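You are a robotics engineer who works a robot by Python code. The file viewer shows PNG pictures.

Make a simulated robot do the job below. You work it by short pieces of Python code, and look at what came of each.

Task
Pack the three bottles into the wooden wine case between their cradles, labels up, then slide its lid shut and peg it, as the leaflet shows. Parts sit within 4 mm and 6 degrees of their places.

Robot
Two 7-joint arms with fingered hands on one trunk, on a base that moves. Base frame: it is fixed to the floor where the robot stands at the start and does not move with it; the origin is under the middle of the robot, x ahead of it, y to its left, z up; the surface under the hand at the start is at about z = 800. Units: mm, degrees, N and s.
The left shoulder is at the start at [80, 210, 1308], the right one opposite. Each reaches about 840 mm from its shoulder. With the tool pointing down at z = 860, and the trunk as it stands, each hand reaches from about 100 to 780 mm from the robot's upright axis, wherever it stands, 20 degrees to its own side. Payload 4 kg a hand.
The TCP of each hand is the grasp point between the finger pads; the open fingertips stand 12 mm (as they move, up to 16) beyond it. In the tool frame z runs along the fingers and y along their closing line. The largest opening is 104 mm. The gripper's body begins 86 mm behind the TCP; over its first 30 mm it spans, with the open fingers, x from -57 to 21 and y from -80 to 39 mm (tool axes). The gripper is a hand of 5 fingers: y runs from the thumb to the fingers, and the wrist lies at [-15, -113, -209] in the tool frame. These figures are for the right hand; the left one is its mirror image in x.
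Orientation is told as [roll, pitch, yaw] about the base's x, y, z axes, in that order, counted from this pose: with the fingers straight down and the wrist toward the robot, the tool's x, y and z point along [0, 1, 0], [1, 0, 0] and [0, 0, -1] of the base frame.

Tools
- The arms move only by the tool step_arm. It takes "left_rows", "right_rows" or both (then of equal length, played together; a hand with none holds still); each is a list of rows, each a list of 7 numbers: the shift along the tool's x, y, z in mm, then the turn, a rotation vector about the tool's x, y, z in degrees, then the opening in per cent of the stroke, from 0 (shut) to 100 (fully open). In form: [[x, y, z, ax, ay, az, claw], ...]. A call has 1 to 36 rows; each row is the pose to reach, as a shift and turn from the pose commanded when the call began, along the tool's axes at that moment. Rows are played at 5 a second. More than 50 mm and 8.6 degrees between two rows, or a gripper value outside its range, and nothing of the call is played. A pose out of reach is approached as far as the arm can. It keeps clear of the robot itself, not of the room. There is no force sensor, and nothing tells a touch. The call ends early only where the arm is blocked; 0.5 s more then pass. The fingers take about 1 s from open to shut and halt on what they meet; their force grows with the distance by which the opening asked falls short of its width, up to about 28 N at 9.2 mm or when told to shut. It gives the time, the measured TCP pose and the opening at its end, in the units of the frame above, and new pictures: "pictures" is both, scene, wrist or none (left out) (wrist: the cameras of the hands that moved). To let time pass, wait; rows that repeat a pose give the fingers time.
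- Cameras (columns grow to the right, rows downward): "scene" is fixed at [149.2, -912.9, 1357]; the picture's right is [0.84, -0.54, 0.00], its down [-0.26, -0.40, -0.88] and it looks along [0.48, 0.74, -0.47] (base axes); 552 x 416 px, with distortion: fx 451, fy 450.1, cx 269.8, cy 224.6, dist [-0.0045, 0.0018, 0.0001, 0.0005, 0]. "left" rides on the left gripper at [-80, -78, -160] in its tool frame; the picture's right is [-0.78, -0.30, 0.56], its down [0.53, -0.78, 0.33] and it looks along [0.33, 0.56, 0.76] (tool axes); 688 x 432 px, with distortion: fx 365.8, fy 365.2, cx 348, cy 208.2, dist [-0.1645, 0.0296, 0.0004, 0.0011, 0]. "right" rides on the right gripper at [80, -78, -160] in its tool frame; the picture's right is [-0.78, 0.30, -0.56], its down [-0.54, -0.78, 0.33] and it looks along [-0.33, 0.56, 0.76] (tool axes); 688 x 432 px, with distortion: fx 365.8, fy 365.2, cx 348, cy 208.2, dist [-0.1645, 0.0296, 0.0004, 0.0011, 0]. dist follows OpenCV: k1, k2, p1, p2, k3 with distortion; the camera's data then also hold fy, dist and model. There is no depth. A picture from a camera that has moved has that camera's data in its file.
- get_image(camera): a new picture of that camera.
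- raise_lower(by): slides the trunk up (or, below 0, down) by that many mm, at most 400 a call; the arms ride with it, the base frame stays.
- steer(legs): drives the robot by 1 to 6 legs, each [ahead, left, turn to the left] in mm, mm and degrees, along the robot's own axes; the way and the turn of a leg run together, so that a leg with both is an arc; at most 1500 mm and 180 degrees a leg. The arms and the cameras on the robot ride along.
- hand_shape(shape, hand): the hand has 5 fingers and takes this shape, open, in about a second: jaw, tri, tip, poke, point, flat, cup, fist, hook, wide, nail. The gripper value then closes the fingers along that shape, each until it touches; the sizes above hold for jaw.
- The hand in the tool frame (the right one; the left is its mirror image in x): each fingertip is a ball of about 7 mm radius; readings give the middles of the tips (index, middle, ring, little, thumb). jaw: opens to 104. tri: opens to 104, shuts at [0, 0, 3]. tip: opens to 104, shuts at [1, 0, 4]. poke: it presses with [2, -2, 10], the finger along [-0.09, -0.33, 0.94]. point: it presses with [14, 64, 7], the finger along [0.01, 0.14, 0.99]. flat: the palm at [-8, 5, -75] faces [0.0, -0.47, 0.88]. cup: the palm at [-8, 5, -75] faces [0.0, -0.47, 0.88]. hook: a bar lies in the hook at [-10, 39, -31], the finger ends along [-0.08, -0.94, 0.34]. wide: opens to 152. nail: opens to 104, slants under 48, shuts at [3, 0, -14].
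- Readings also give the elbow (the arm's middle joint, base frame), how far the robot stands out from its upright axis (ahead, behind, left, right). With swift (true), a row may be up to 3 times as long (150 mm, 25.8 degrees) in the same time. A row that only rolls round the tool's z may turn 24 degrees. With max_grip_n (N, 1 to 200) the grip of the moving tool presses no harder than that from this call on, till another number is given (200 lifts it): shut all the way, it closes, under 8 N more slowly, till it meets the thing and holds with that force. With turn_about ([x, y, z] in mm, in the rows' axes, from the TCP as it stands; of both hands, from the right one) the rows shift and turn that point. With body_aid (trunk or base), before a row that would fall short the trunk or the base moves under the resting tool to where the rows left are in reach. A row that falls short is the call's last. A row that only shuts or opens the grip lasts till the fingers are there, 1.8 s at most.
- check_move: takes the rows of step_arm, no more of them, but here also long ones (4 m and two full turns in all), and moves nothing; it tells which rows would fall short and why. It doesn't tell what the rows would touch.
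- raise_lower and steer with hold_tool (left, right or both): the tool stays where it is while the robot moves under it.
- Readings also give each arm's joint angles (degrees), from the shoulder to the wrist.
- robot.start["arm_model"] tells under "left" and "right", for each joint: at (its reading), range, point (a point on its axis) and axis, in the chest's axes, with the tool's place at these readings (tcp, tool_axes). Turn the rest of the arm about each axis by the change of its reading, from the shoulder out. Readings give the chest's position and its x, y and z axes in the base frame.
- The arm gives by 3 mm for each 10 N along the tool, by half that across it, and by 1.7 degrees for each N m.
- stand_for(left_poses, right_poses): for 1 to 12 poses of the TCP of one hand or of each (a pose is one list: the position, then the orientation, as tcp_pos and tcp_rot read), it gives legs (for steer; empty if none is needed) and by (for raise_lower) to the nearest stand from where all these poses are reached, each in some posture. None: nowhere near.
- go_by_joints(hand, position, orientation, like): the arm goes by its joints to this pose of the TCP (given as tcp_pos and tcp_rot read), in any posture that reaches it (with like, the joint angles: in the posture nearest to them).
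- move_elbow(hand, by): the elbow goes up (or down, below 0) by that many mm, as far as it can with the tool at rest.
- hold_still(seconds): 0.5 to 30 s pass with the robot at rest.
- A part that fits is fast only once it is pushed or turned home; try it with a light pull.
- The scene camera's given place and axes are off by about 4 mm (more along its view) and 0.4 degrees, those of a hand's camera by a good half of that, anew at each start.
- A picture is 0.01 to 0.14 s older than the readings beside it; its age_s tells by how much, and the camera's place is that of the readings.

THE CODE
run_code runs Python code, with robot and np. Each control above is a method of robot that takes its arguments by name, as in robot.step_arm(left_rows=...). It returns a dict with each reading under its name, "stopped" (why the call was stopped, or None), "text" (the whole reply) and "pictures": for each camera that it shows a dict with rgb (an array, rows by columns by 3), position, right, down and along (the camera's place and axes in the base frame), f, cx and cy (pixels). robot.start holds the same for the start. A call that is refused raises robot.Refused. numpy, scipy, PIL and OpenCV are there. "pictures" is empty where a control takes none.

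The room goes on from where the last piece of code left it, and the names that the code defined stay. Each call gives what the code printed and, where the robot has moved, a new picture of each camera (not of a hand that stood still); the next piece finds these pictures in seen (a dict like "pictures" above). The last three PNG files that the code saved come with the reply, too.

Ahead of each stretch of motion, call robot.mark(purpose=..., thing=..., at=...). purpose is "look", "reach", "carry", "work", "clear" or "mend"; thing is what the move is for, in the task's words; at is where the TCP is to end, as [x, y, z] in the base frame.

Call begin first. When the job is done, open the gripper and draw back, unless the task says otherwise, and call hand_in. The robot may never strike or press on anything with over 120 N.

Request:
begin()

```text
The code runs in /workdir/runs/start0.
time: 0.0
left_tcp_pos: [448.1, 224.8, 1095.7]
left_tcp_rot: [0.0, 0.1, 0.0]
left_width: 103.6
left_shape: jaw
left_fingertips: [[-5.6, 58.5, 2.7], [11.4, 59.1, 4.2], [27.6, 60.0, -0.1], [43.1, 56.8, -18.9], [0.4, -59.0, 1.8]]
left_joint angles: [7.3, 28.3, -0.7, 122.7, 4.7, -114.0, -3.2]
left_elbow: [202.6, 224.3, 1033.2]
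right_tcp_pos: [513.0, -227.2, 1128.8]
right_tcp_rot: [0.1, 0.0, -0.1]
right_width: 103.8
right_shape: jaw
right_fingertips: [[5.7, 57.8, 3.0], [-11.0, 59.7, 4.0], [-28.5, 58.9, 1.2], [-43.4, 57.1, -18.5], [0.1, -58.8, 1.8]]
right_joint angles: [11.5, 41.5, -6.7, 108.3, 8.1, -112.1, 0.7]
right_elbow: [261.2, -248.1, 1070.3]
trunk travel left (down, up): [-683.0, 157.0]
robot x, y, heading: [0.1, 1.2, 0.1]
stands out: [589.0, 270.0, 287.0, 299.0]
chest position: [2.8, -0.5, 1308.4]
chest axes: [[1.0, 0.0, -0.0025], [0.0, 1.0, 0.0001], [0.0025, -0.0001, 1.0]]
at 0 s; pictures: scene, right, left
```

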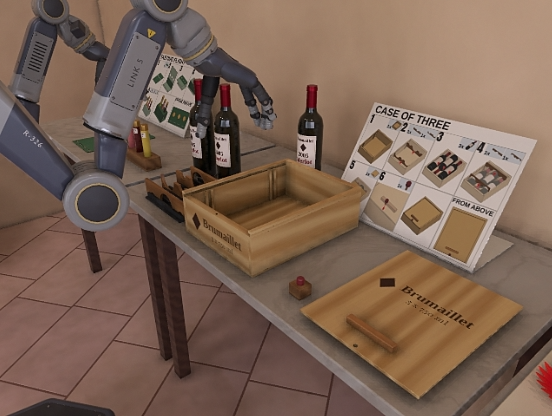

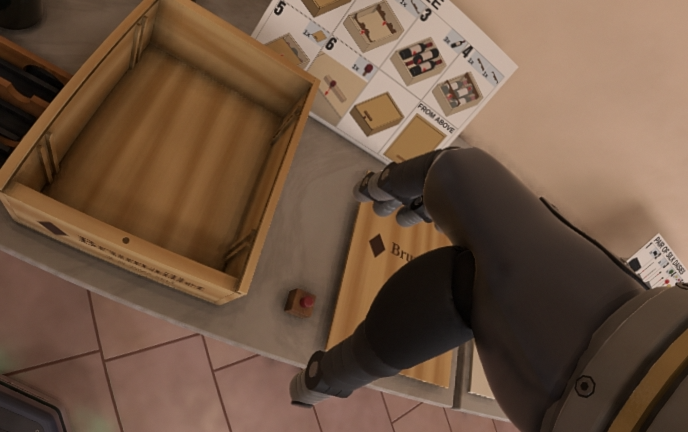

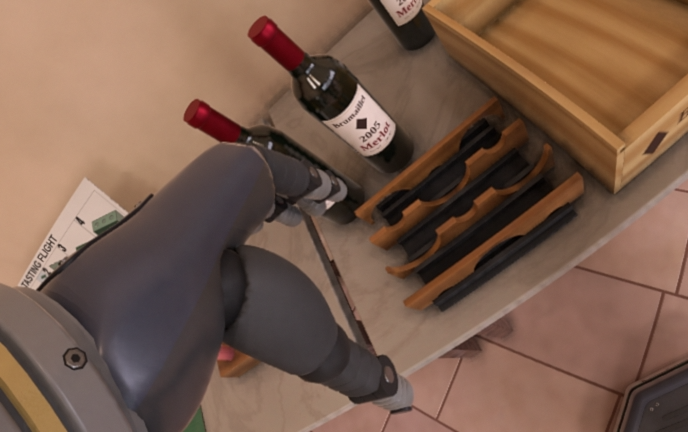

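```python
import cv2, json, os
from PIL import Image
print(robot.start.keys())
print(robot.start['arm_model'])
P=robot.start['pictures']
for k,v in P.items():
    print(k,{a:b for a,b in v.items() if a!='rgb'})
def crop(pic,box,s,name):
    im=Image.fromarray(pic['rgb'] if isinstance(pic,dict) else pic).crop(box)
    im=im.resize((int(im.width*s),int(im.height*s)),Image.LANCZOS); im.save(name)
crop(P['scene'],(330,90,552,290),5,'a.png')
crop(P['right'],(240,0,530,180),4.5,'b.png')
crop(P['scene'],(110,50,390,310),4,'c.png')
print(os.getcwd(),os.listdir('.'))
```

```text
dict_keys(['stopped', 'text', 'time', 'left_tcp_pos', 'left_tcp_rot', 'left_width', 'left_shape', 'left_fingertips', 'left_joint angles', 'left_elbow', 'right_tcp_pos', 'right_tcp_rot', 'right_width', 'right_shape', 'right_fingertips', 'right_joint angles', 'right_elbow', 'trunk travel left (down, up)', 'robot x, y, heading', 'stands out', 'chest position', 'chest axes', 'pictures', 'arm_model'])
{'left': {'at': [7.29, 28.29, -0.73, 122.69, 4.69, -113.99, -3.2], 'range': [[-107.0, 107.0], [-66.0, 124.0], [-147.0, 147.0], [2.0, 147.0], [-164.0, 164.0], [-115.0, 115.0], [-172.0, 172.0]], 'point': [[76.6, 210.1, 70.3], [76.8, 210.1, 0.3], [119.3, 215.5, -78.9], [200.9, 226.1, -273.1], [229.7, 228.9, -179.4], [327.7, 239.3, -0.7], [370.0, 239.3, -56.5]], 'axis': [[-0.0025, 0.0001, 1.0], [0.1269, -0.9919, 0.0004], [-0.4722, -0.0601, 0.8794], [0.1158, -0.9933, -0.0057], [-0.4804, -0.051, -0.8755], [0.0444, -0.9984, 0.0338], [-0.6049, 0.0001, 0.7963]], 'slides': [False, False, False, False, False, False, False], 'tcp': [442.0, 224.3, -209.5], 'tool_axes': [[0.0001, 1.0, -0.0001], [1.0, -0.0001, 0.0039], [0.0039, -0.0001, -1.0]]}, 'right': {'at': [11.52, 41.48, -6.72, 108.27, 8.06, -112.15, 0.68], 'range': [[-107.0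, 107.0], [-66.0, 124.0], [-147.0, 147.0], [2.0, 147.0], [-164.0, 164.0], [-115.0, 115.0], [-172.0, 172.0]], 'point': [[76.6, -209.9, 70.3], [76.8, -209.9, 0.3], [135.3, -221.8, -67.0], [257.0, -248.9, -237.2], [288.8, -245.3, -144.5], [392.6, -243.4, 31.1], [435.0, -243.4, -24.6]], 'axis': [[0.0025, -0.0001, -1.0], [-0.1996, -0.9799, -0.0004], [0.6509, -0.1323, -0.7475], [-0.1126, -0.9906, 0.0772], [0.5089, 0.0093, 0.8608], [0.0082, -0.9999, 0.0059], [0.6054, 0.0002, -0.7959]], 'slides': [False, False, False, False, False, False, False], 'tcp': [507.0, -228.3, -177.5], 'tool_axes': [[0.0012, 1.0, 0.0012], [1.0, -0.0012, 0.0045], [0.0045, 0.0012, -1.0]]}}
scene {'position': array([ 149.2, -912.9, 1357. ]), 'right': array([ 0.8402, -0.5423,  0.    ]), 'down': array([-0.256 , -0.3965, -0.8816]), 'along': array([ 0.4781,  0.7407, -0.472 ]), 'f': 451.0, 'cx': 269.8, 'cy': 224.6, 'fy': 450.1, 'dist': array([-0.0045,  0.0018,  0.0001,  0.0005,  0.    ]), 'model': 'radial', 'age_s': 0.055}
right {'position': array([ 433.1, -146.8, 1286.8]), 'right': array([ 0.295 , -0.7777,  0.5551]), 'down': array([-0.7779, -0.5328, -0.333 ]), 'along': array([ 0.5547, -0.3336, -0.7622]), 'f': 365.8, 'cx': 348.0, 'cy': 208.2, 'fy': 365.2, 'dist': array([-0.1645,  0.0296,  0.0004,  0.0011,  0.    ]), 'model': 'radial', 'age_s': 0.022}
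left {'position': array([ 370.7,  144.1, 1255.3]), 'right': array([-0.2968, -0.7756, -0.5572]), 'down': array([-0.7769,  0.5355, -0.3315]), 'along': array([ 0.5554,  0.3345, -0.7613]), 'f': 365.8, 'cx': 348.0, 'cy': 208.2, 'fy': 365.2, 'dist': array([-0.1645,  0.0296,  0.0004,  0.0011,  0.    ]), 'model': 'radial', 'age_s': 0.021}
/workdir/runs/start0 ['now.json', '.link', '.new', 'a.png', '.mark', 'c.png', '.shown', 'printed.txt', 'pics', 'b.png']
at 0 s; pictures: a.png, b.png, c.png
```

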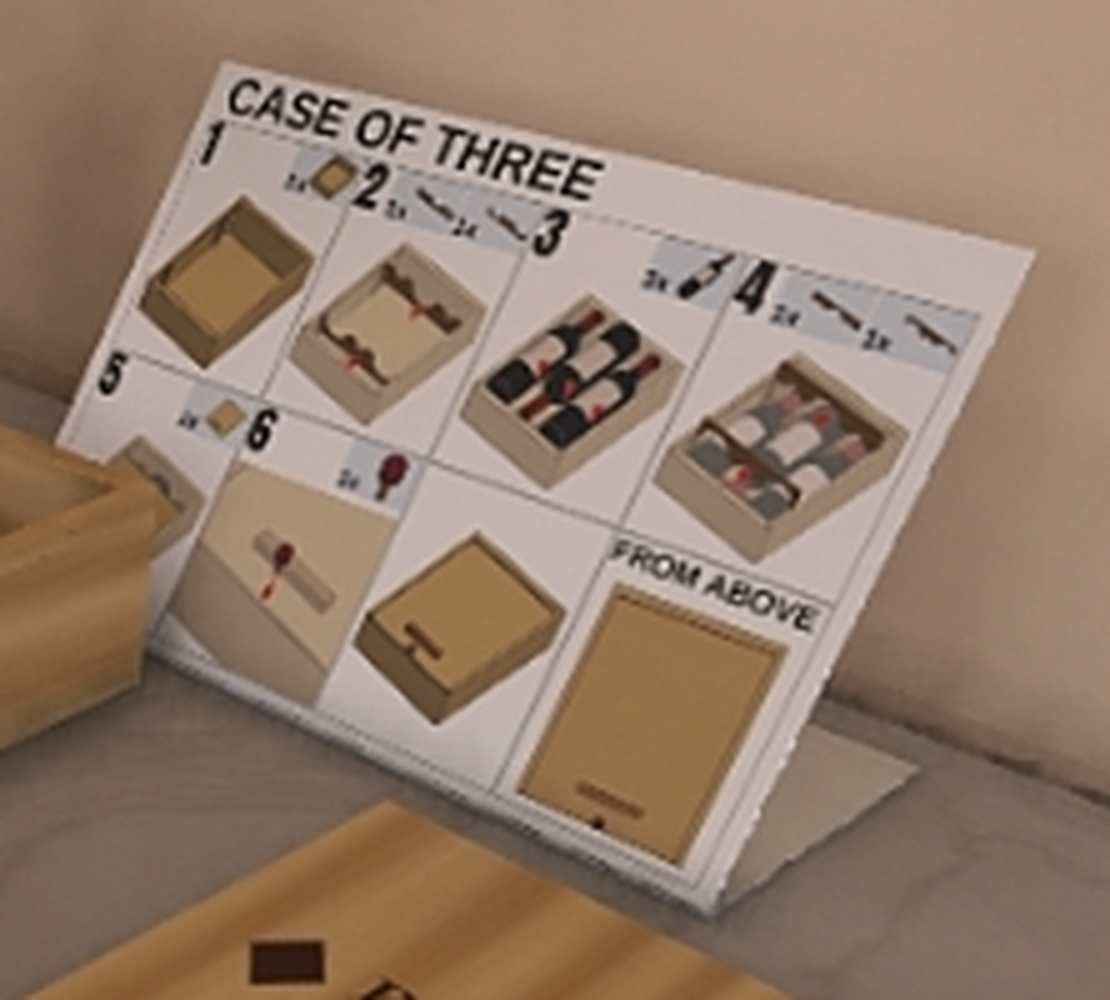

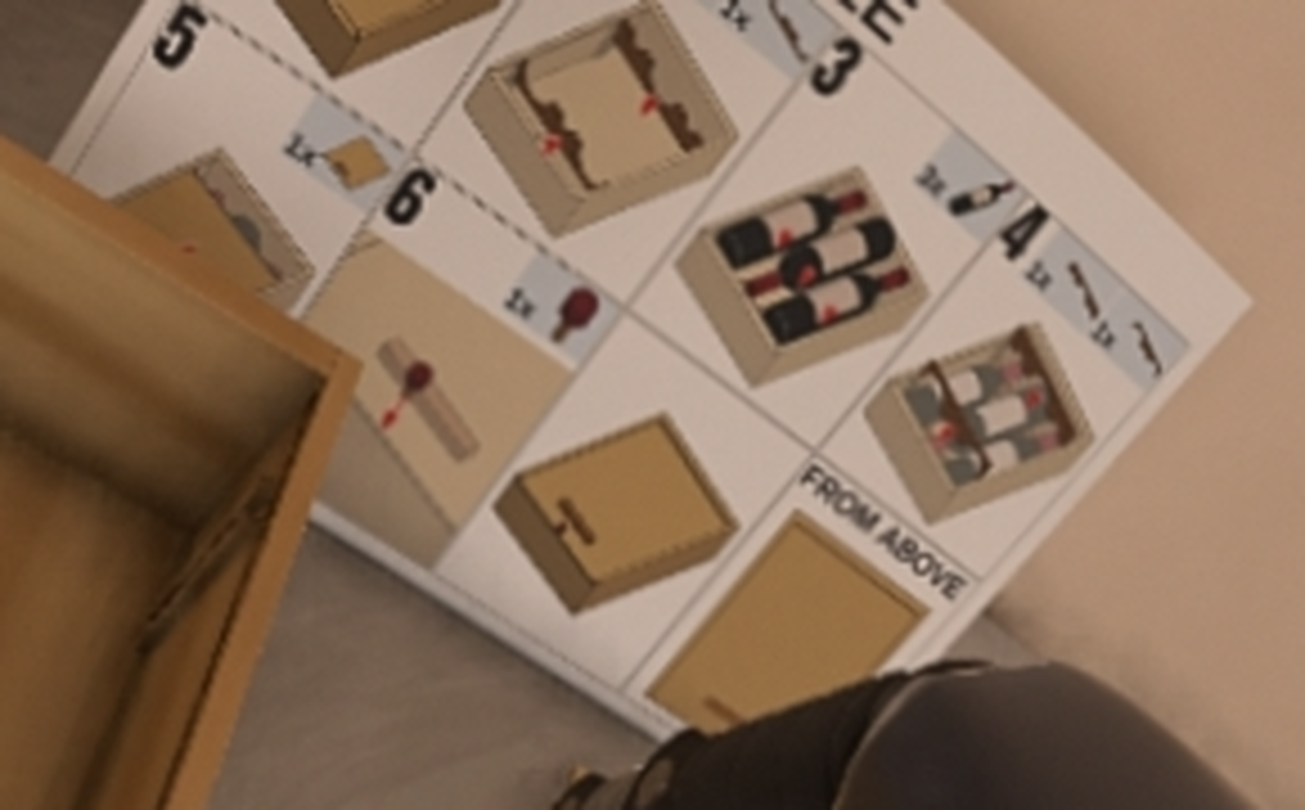

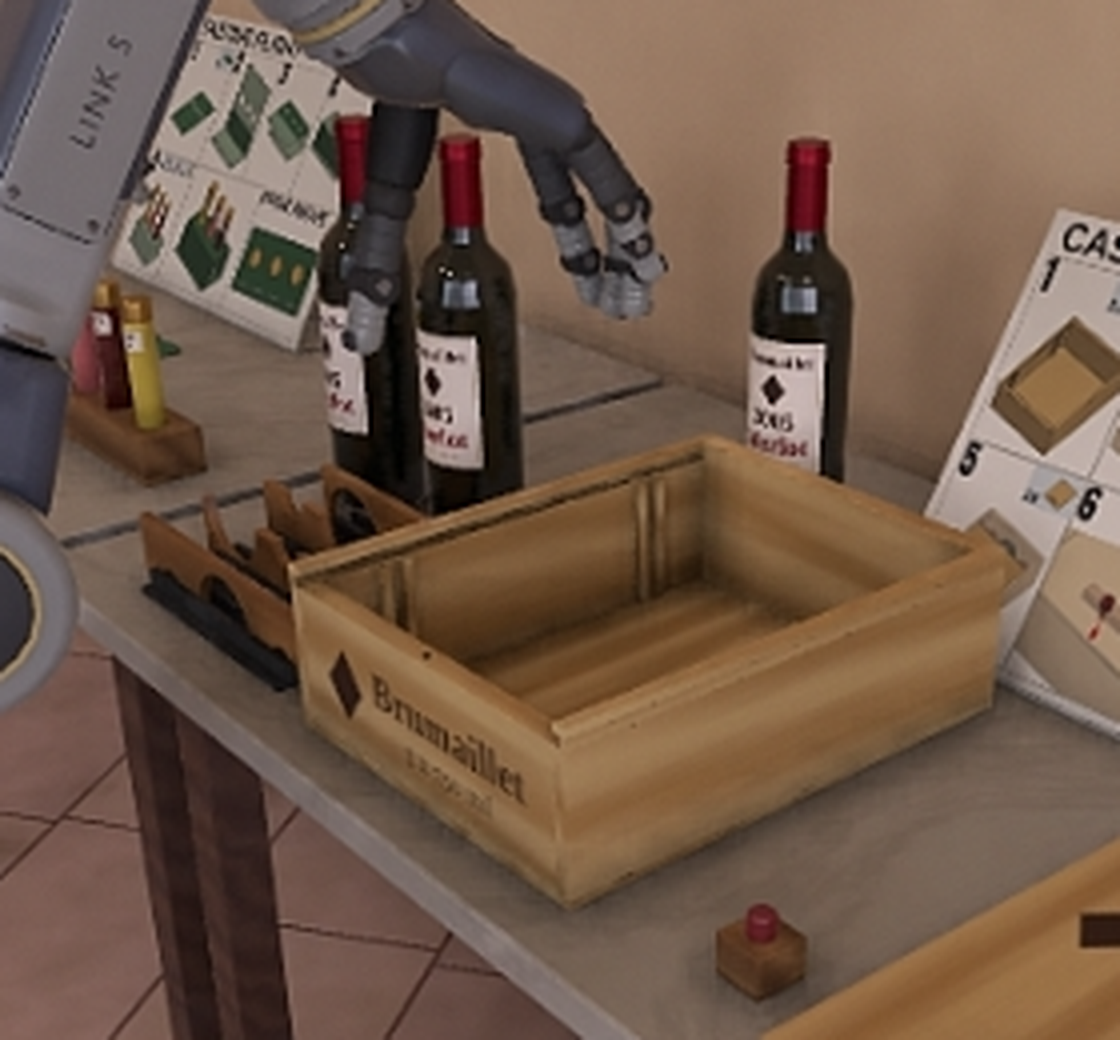

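```python
crop(P['left'],(330,70,620,330),4.5,'a.png')
crop(P['right'],(0,0,340,330),3.6,'b.png')
crop(P['left'],(170,0,470,240),4,'c.png')
print(os.listdir('pics'))
```

```text
['001_scene.png', '001_right.png', '000_scene.png', '000_left.json', '001_right.json', '000_left.png', '000_scene.json', '000_right.png', '001_left.png', '001_left.json', '001_scene.json', '000_right.json']
at 0 s; pictures: a.png, b.png, c.png
```

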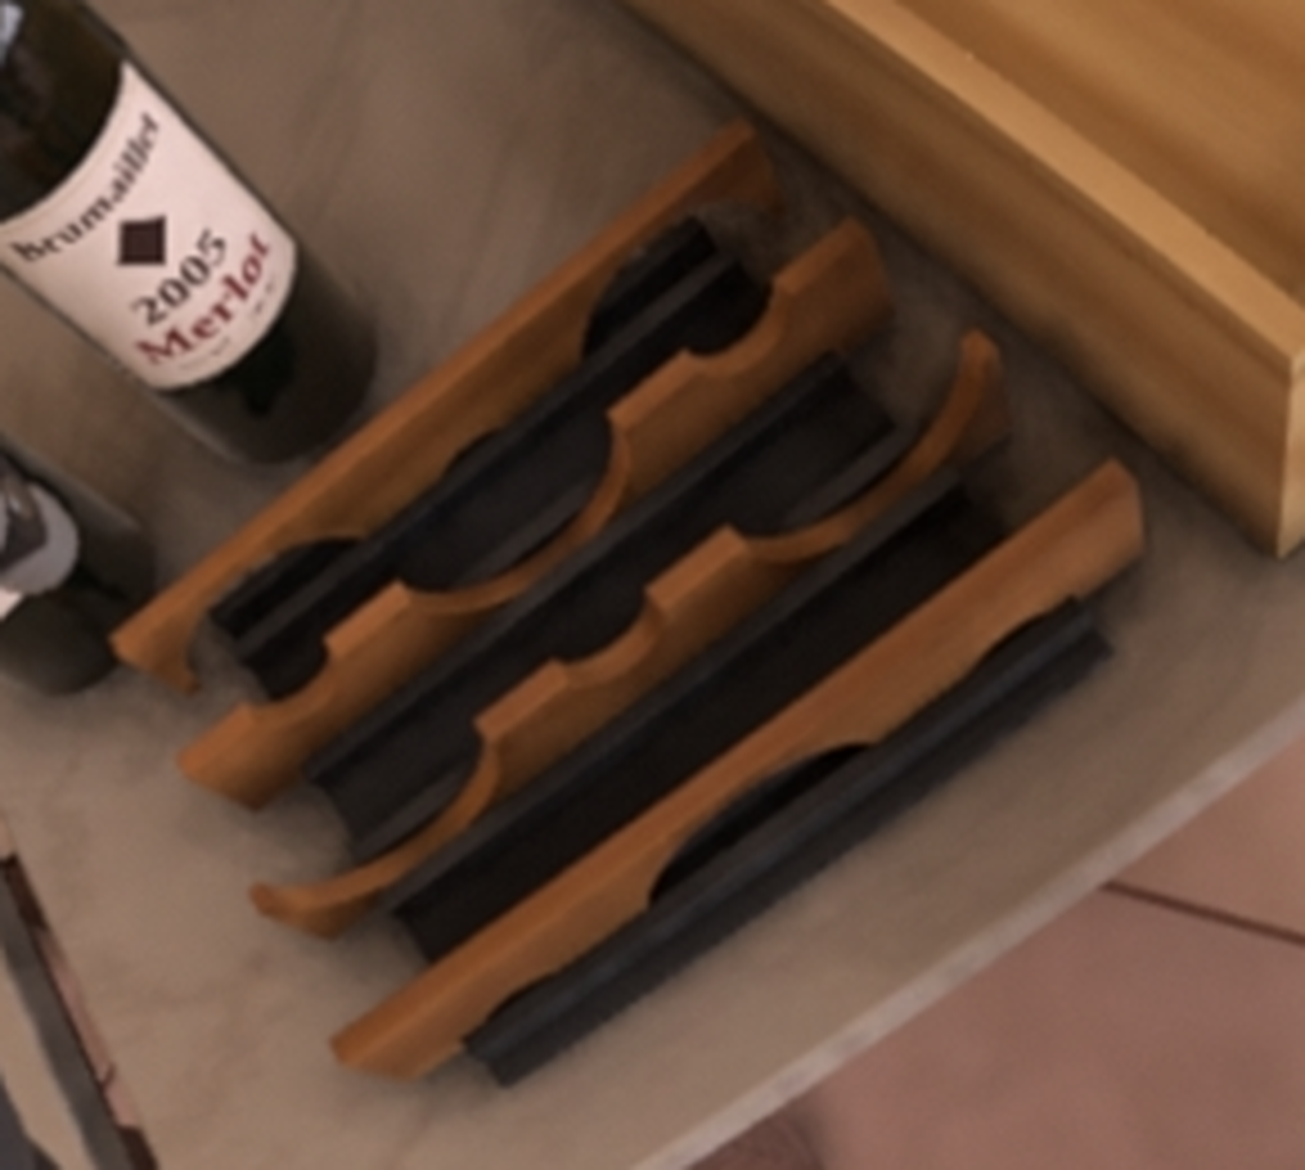

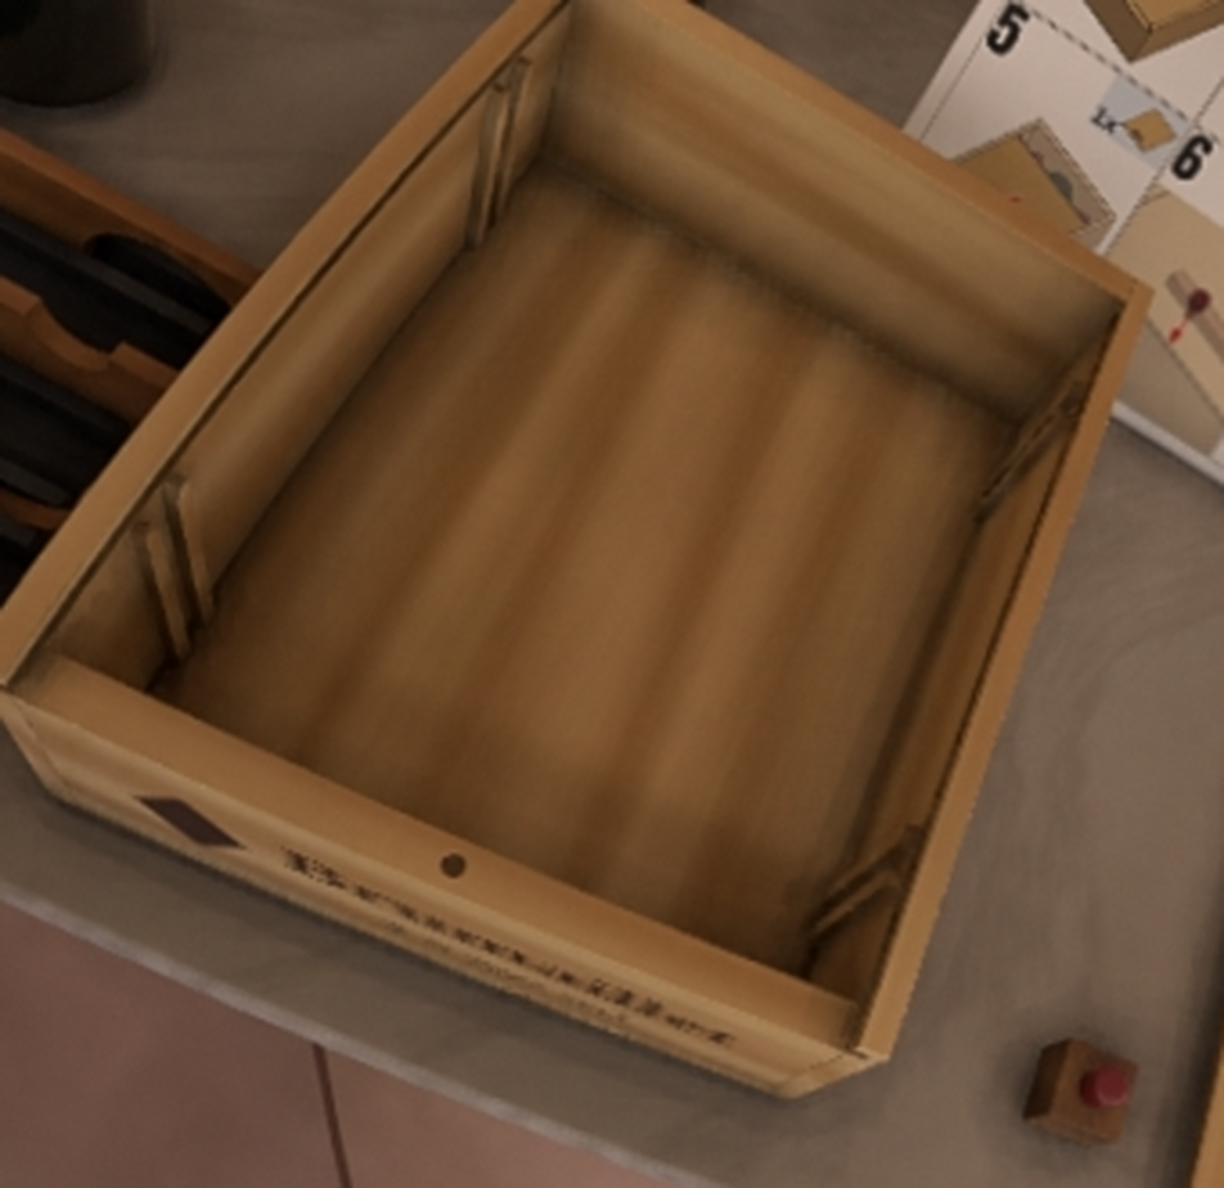

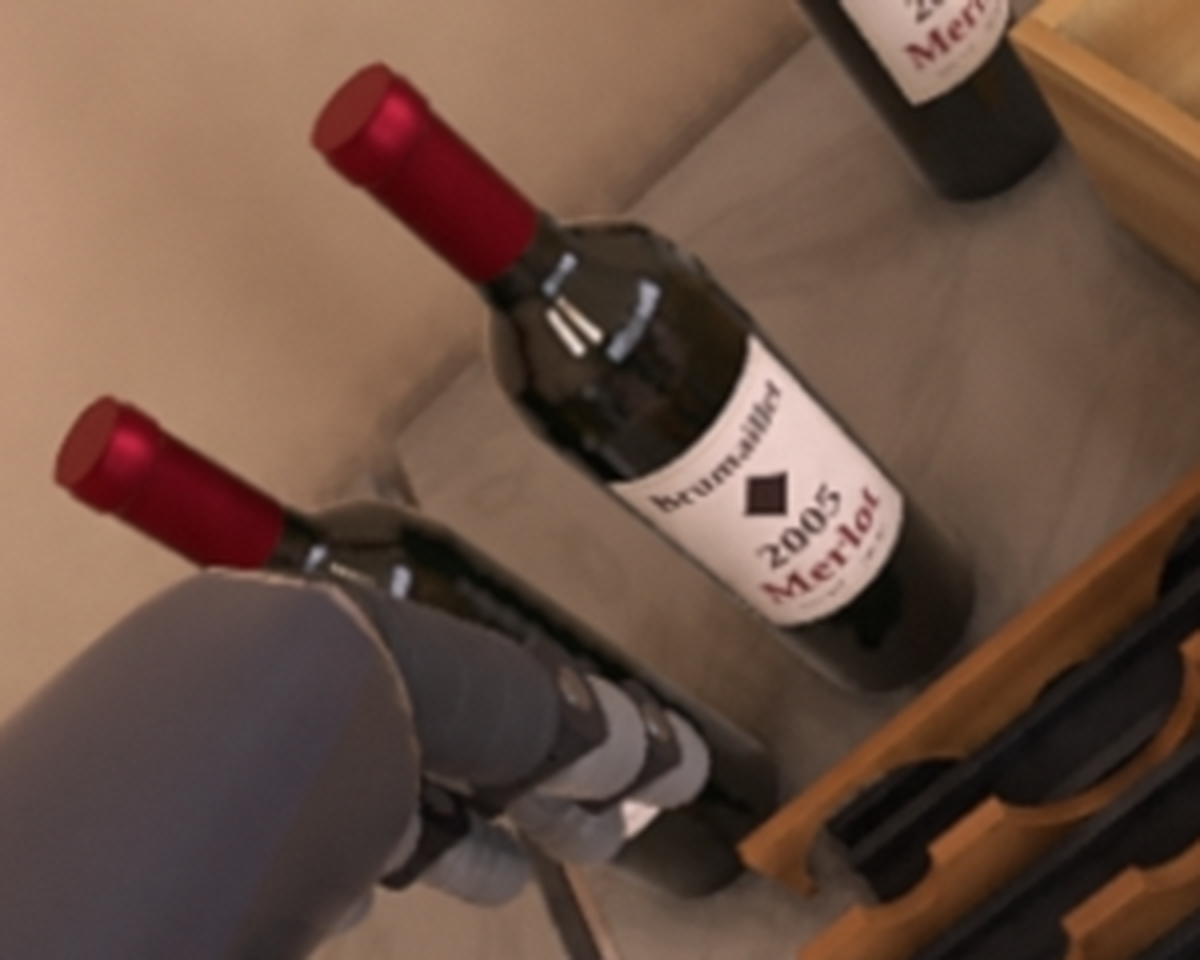

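```python
from scipy.spatial.transform import Rotation as Rot
from scipy.optimize import least_squares
from PIL import ImageDraw
np.set_printoptions(precision=1,suppress=True,linewidth=160)
def K(p): return np.array([[p['f'],0,p['cx']],[0,p.get('fy',p['f']),p['cy']],[0,0,1.]])
def RC(p):
    M=np.array([p['right'],p['down'],p['along']],float)
    u,s,vt=np.linalg.svd(M); return u@vt
def ray(p,uv):
    n=cv2.undistortPointsIter(np.array([[uv]],float),K(p),np.array(p['dist'],float),None,None,(3,50,1e-9))[0,0]
    d=RC(p).T@np.array([n[0],n[1],1.]); return np.array(p['position'],float),d/np.linalg.norm(d)
def proj(p,X):
    X=np.atleast_2d(np.array(X,float)); c=(X-p['position'])@RC(p).T
    x=c[:,0]/c[:,2]; y=c[:,1]/c[:,2]; k1,k2,p1,p2,k3=p['dist']; r2=x*x+y*y
    f=1+k1*r2+k2*r2*r2+k3*r2**3
    xd=x*f+2*p1*x*y+p2*(r2+2*x*x); yd=y*f+p1*(r2+2*y*y)+2*p2*x*y
    o=np.stack([p['f']*xd+p['cx'],p.get('fy',p['f'])*yd+p['cy']],1)
    o[c[:,2]<1]=-1e4
    return o
def onz(p,uv,z):
    o,d=ray(p,uv); return o+d*(z-o[2])/d[2]
def onplane(p,uv,p0,n):
    o,d=ray(p,uv); n=np.array(n,float); return o+d*((np.array(p0)-o)@n)/(d@n)
def tri(*obs):
    A=np.zeros((3,3));b=np.zeros(3);rs=[]
    for p,uv in obs:
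        o,d=ray(p,uv); M=np.eye(3)-np.outer(d,d); A+=M;b+=M@o; rs.append((o,M))
    X=np.linalg.solve(A,b); return X,[round(float(np.linalg.norm(M@(X-o))),1) for o,M in rs]
def ortho(p,z,x0,x1,y0,y1,s=2,name=None,grid=50):
    # top view: up = +x, left = +y
    xs=np.arange(x1,x0,-1/s); ys=np.arange(y1,y0,-1/s)
    XX,YY=np.meshgrid(xs,ys,indexing='ij')
    uv=proj(p,np.stack([XX.ravel(),YY.ravel(),np.full(XX.size,z)],1)).astype(np.float32)
    im=cv2.remap(p['rgb'],uv[:,0].reshape(XX.shape),uv[:,1].reshape(XX.shape),cv2.INTER_CUBIC)
    I=Image.fromarray(im); d=ImageDraw.Draw(I,'RGBA')
    if grid:
        for x in np.arange(np.ceil(x0/grid)*grid,x1,grid):
            d.line([(0,(x1-x)*s),(I.width,(x1-x)*s)],fill=(0,255,255,70)); d.text((2,(x1-x)*s),str(int(x)),fill=(0,255,255,255))
        for y in np.arange(np.ceil(y0/grid)*grid,y1,grid):
            d.line([((y1-y)*s,0),((y1-y)*s,I.height)],fill=(0,255,255,70)); d.text(((y1-y)*s+2,2),str(int(y)),fill=(0,255,255,255))
    if name: I.save(name)
    return I
def zoom(p,box,s,name,pts=None,lines=None,gain=1.0,tick=10):
    x0,y0,x1,y1=box
    M=np.array([[s,0,-x0*s],[0,s,-y0*s]],float)
    rgb=p['rgb']
    if gain!=1: rgb=(255*(rgb/255.)**(1/gain)).astype(np.uint8)
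    im=cv2.warpAffine(rgb,M,(int((x1-x0)*s),int((y1-y0)*s)),flags=cv2.INTER_CUBIC)
    I=Image.fromarray(im); d=ImageDraw.Draw(I,'RGBA')
    for x in range(int(np.ceil(x0/tick)*tick),int(x1),tick):
        d.line([((x-x0)*s,0),((x-x0)*s,6)],fill=(0,255,255,255))
        if x%(2*tick)==0: d.text(((x-x0)*s+2,6),str(x),fill=(0,255,255,255))
    for y in range(int(np.ceil(y0/tick)*tick),int(y1),tick):
        d.line([(0,(y-y0)*s),(6,(y-y0)*s)],fill=(0,255,255,255))
        if y%(2*tick)==0: d.text((8,(y-y0)*s-4),str(y),fill=(0,255,255,255))
    if pts is not None:
        for u,v in proj(p,pts):
            a,b=(u-x0)*s,(v-y0)*s; d.ellipse([a-2,b-2,a+2,b+2],fill=(0,255,0,255))
    if lines is not None:
        for L in lines:
            L=np.array(L,float)
            Q=np.concatenate([np.linspace(L[i],L[i+1],12 if len(L)<12 else 2) for i in range(len(L)-1)])
            uv=proj(p,Q); uv=uv[uv[:,0]>-9e3]
            if len(uv)>1: d.line([((u-x0)*s,(v-y0)*s) for u,v in uv],fill=(0,255,0,170),width=1)
    if name: I.save(name)
    return I
S0,L0,R0=P['scene'],P['left'],P['right']
ortho(L0,800,300,950,-100,600,1.6,'a.png'); ortho(R0,800,300,950,-650,250,1.4,'b.png'); ortho(S0,800,300,950,-750,450,1.1,'c.png')
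```

```text
at 0 s; pictures: a.png, b.png, c.png
```

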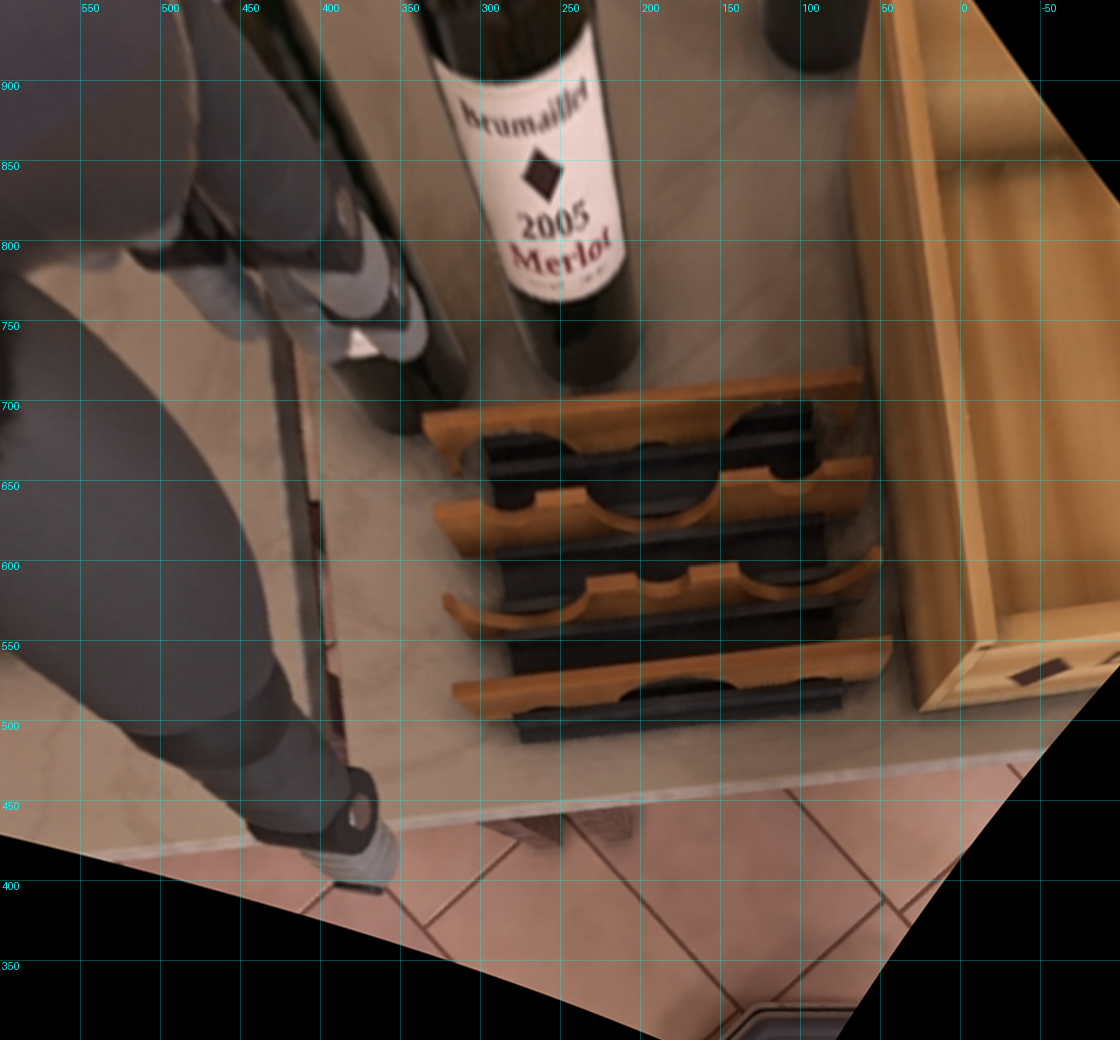

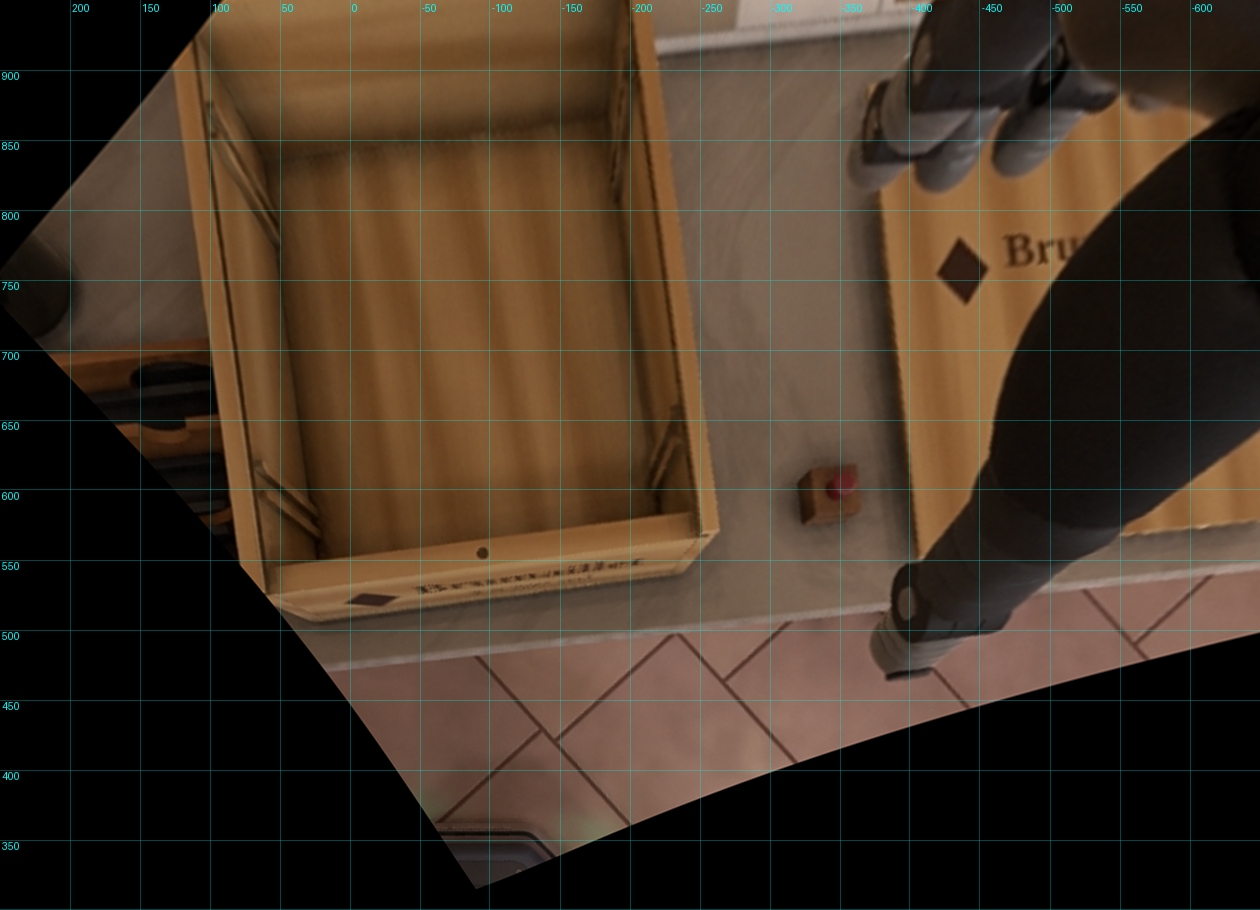

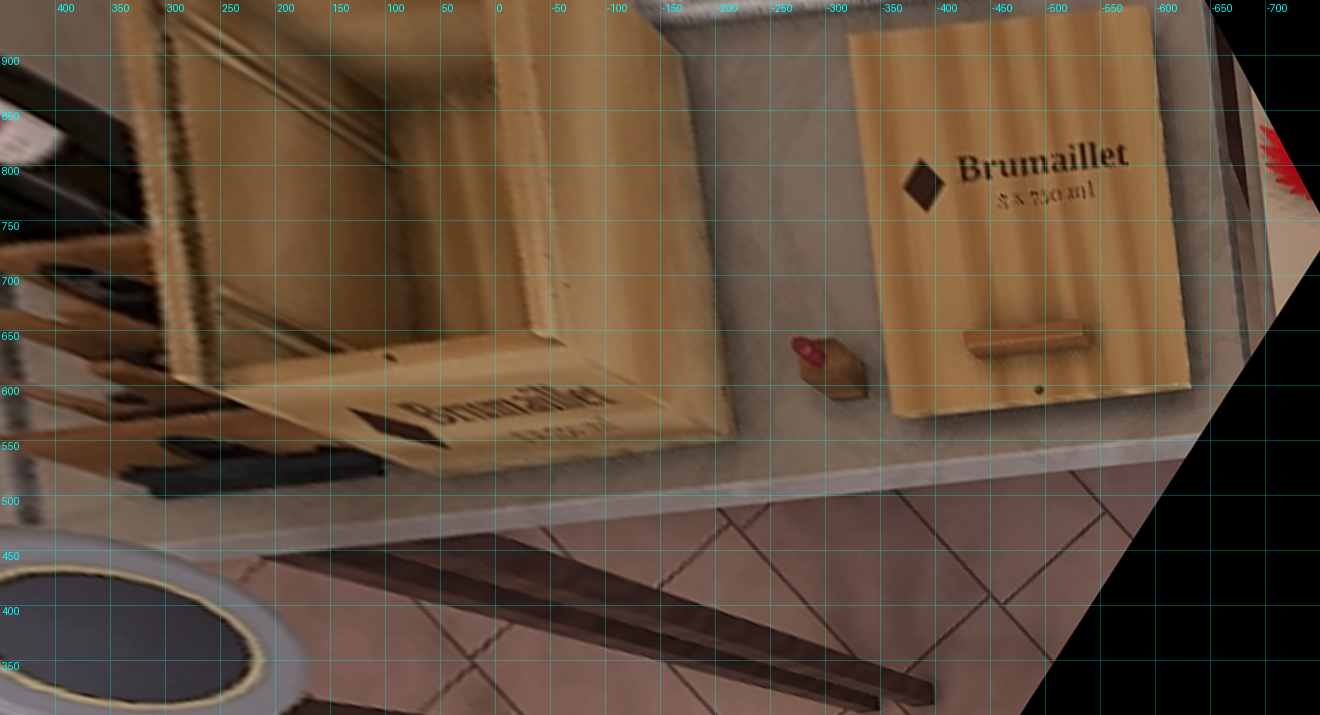

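```python
zoom(S0,(170,145,380,290),6,'a.png',gain=1.2); zoom(R0,(0,130,340,330),4,'b.png',gain=1.2); zoom(L0,(400,0,688,220),4.5,'c.png',gain=1.2)
```

```text
at 0 s; pictures: a.png, b.png, c.png
```

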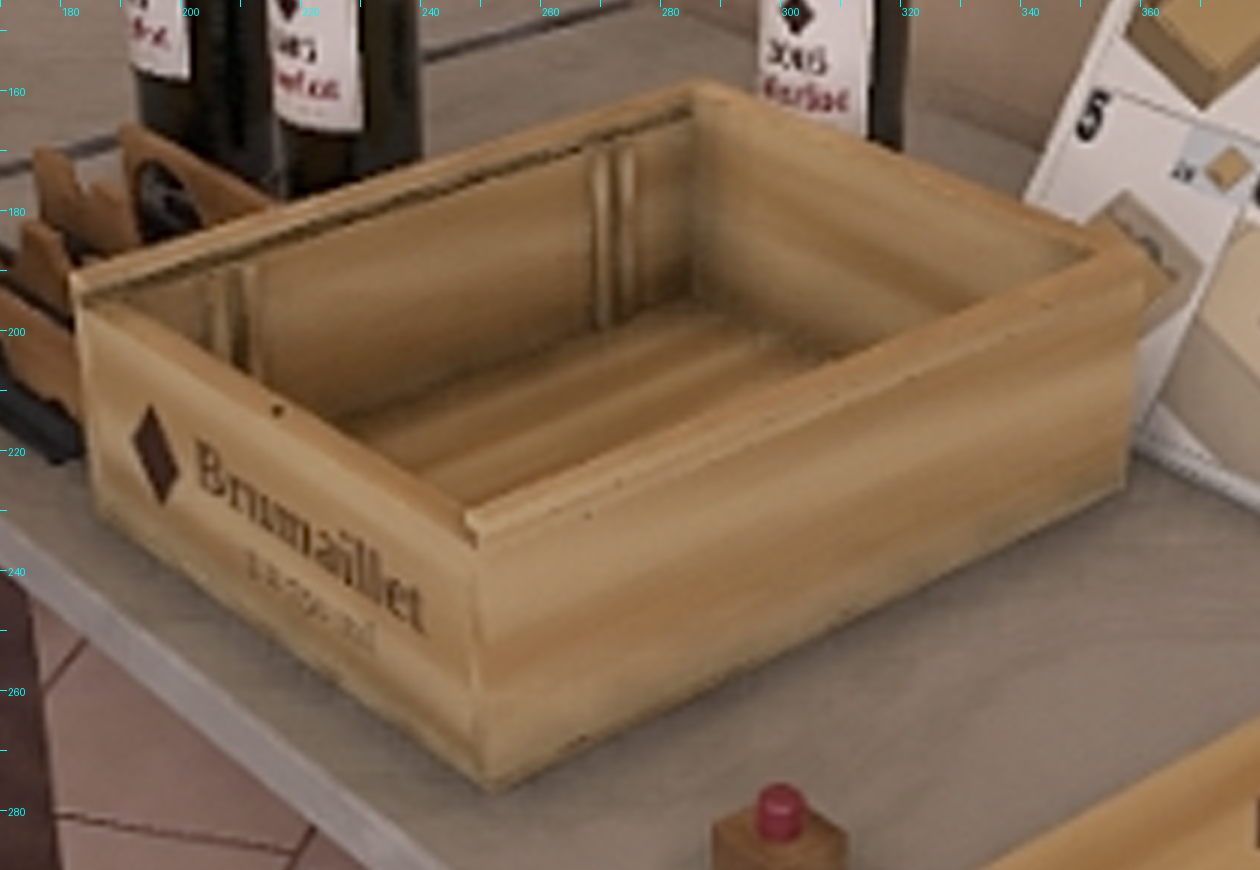

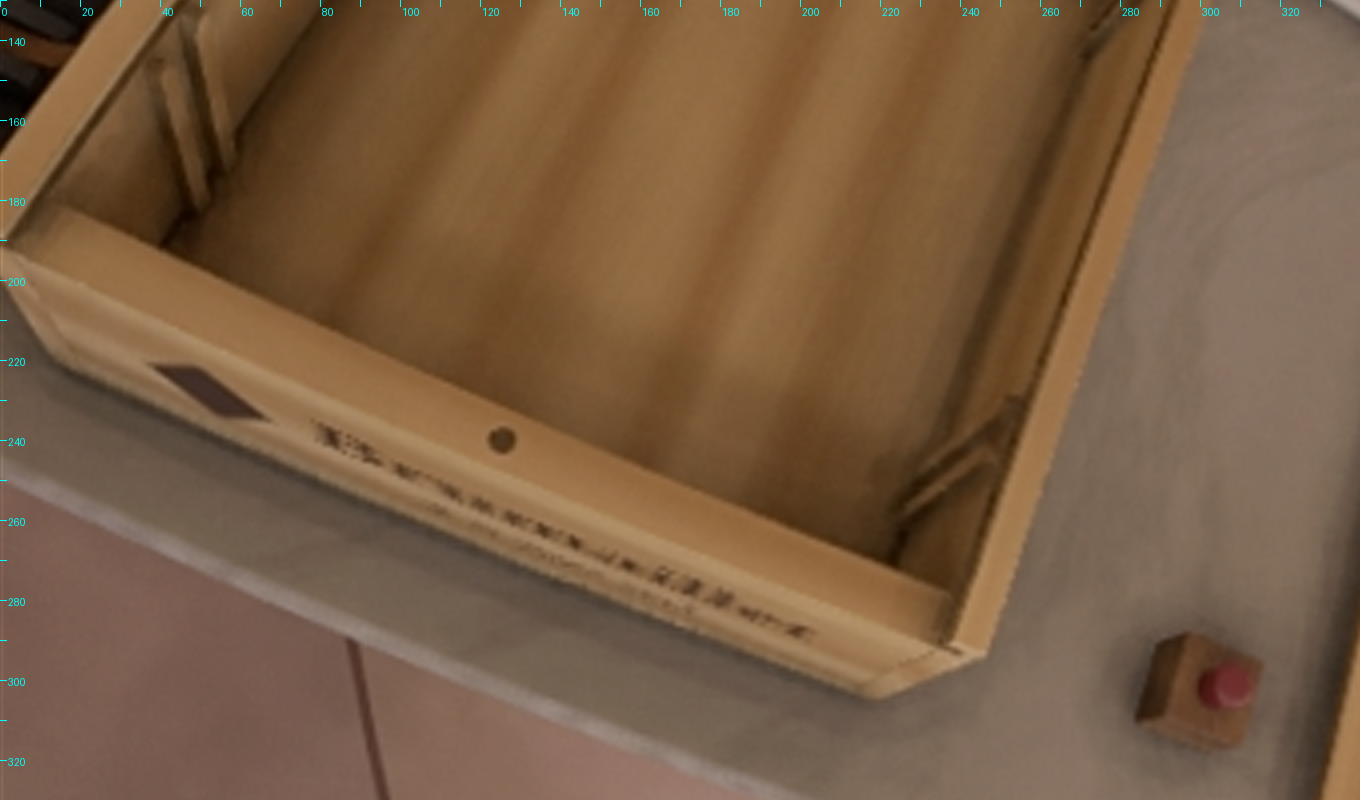

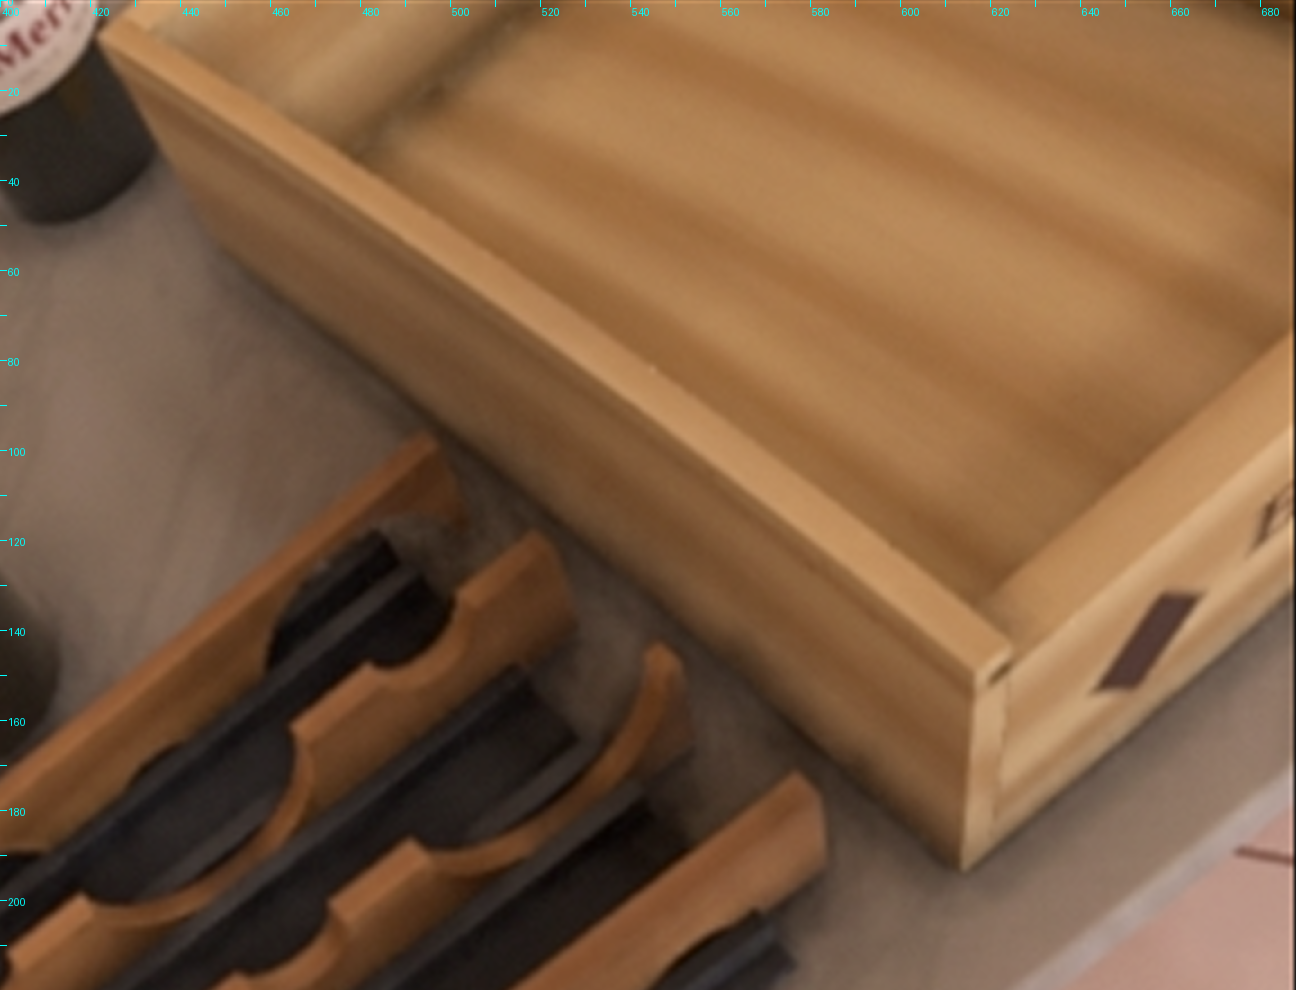

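```python
sS=lambda a,b:(170+a/6,145+b/6); sR=lambda a,b:(a/4,130+b/4); sL=lambda a,b:(400+a/4.5,b/4.5)
print('FL bottom',tri((L0,sL(963,870)),(R0,sR(58,364))), tri((L0,sL(963,870)),(S0,sS(97,517))))
print('FR bottom',tri((S0,sS(492,793)),(R0,sR(876,699))))
print('FL top',tri((S0,sS(72,277)),(L0,sL(976,670))))
print('FR top',tri((S0,sS(478,527)),(R0,sR(988,652))))
print('hole',tri((S0,sS(278,411)),(R0,sR(502,440))))
print('BL top',tri((S0,sS(697,80)),(L0,sL(98,35))))
print('BR top',tri((S0,sS(1145,258)),(R0,(1153/3.6,289/3.6))))
print('diamond',tri((S0,sS(156,455)),(R0,sR(212,393))),tri((L0,sL(1148,642)),(R0,sR(212,393))),tri((L0,sL(1148,642)),(S0,sS(156,455))))
print('peg top',tri((S0,sS(781,797)),(R0,sR(1233,684))))
zoom(S0,(120,70,340,230),6,'a.png',gain=1.3); zoom(S0,(280,240,540,410),5,'b.png',gain=1.1)
```

```text
FL bottom (array([506. ,  25.2, 798.1]), [0.1, 0.1]) (array([505.2,  27.8, 810.5]), [2.6, 2.6])
FR bottom (array([ 540.1, -235.2,  812.6]), [1.9, 1.9])
FL top (array([505.4,  28.8, 919.1]), [2.5, 2.5])
FR top (array([ 538.7, -235.2,  920.4]), [0.4, 0.4])
hole (array([ 528.5, -106.8,  911.6]), [1.3, 1.3])
BL top (array([837.8,  73.2, 920.8]), [4.1, 4.1])
BR top (array([ 872.7, -191.9,  919.6]), [3.7, 3.7])
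diamond (array([510.2, -34.3, 866.9]), [0.5, 0.5]) (array([513.1, -29.1, 848.3]), [0.1, 0.1]) (array([511.8, -24.8, 860.7]), [3.0, 3.0])
peg top (array([ 590.9, -333.6,  848.7]), [2.6, 2.6])
at 0 s; pictures: a.png, b.png
```

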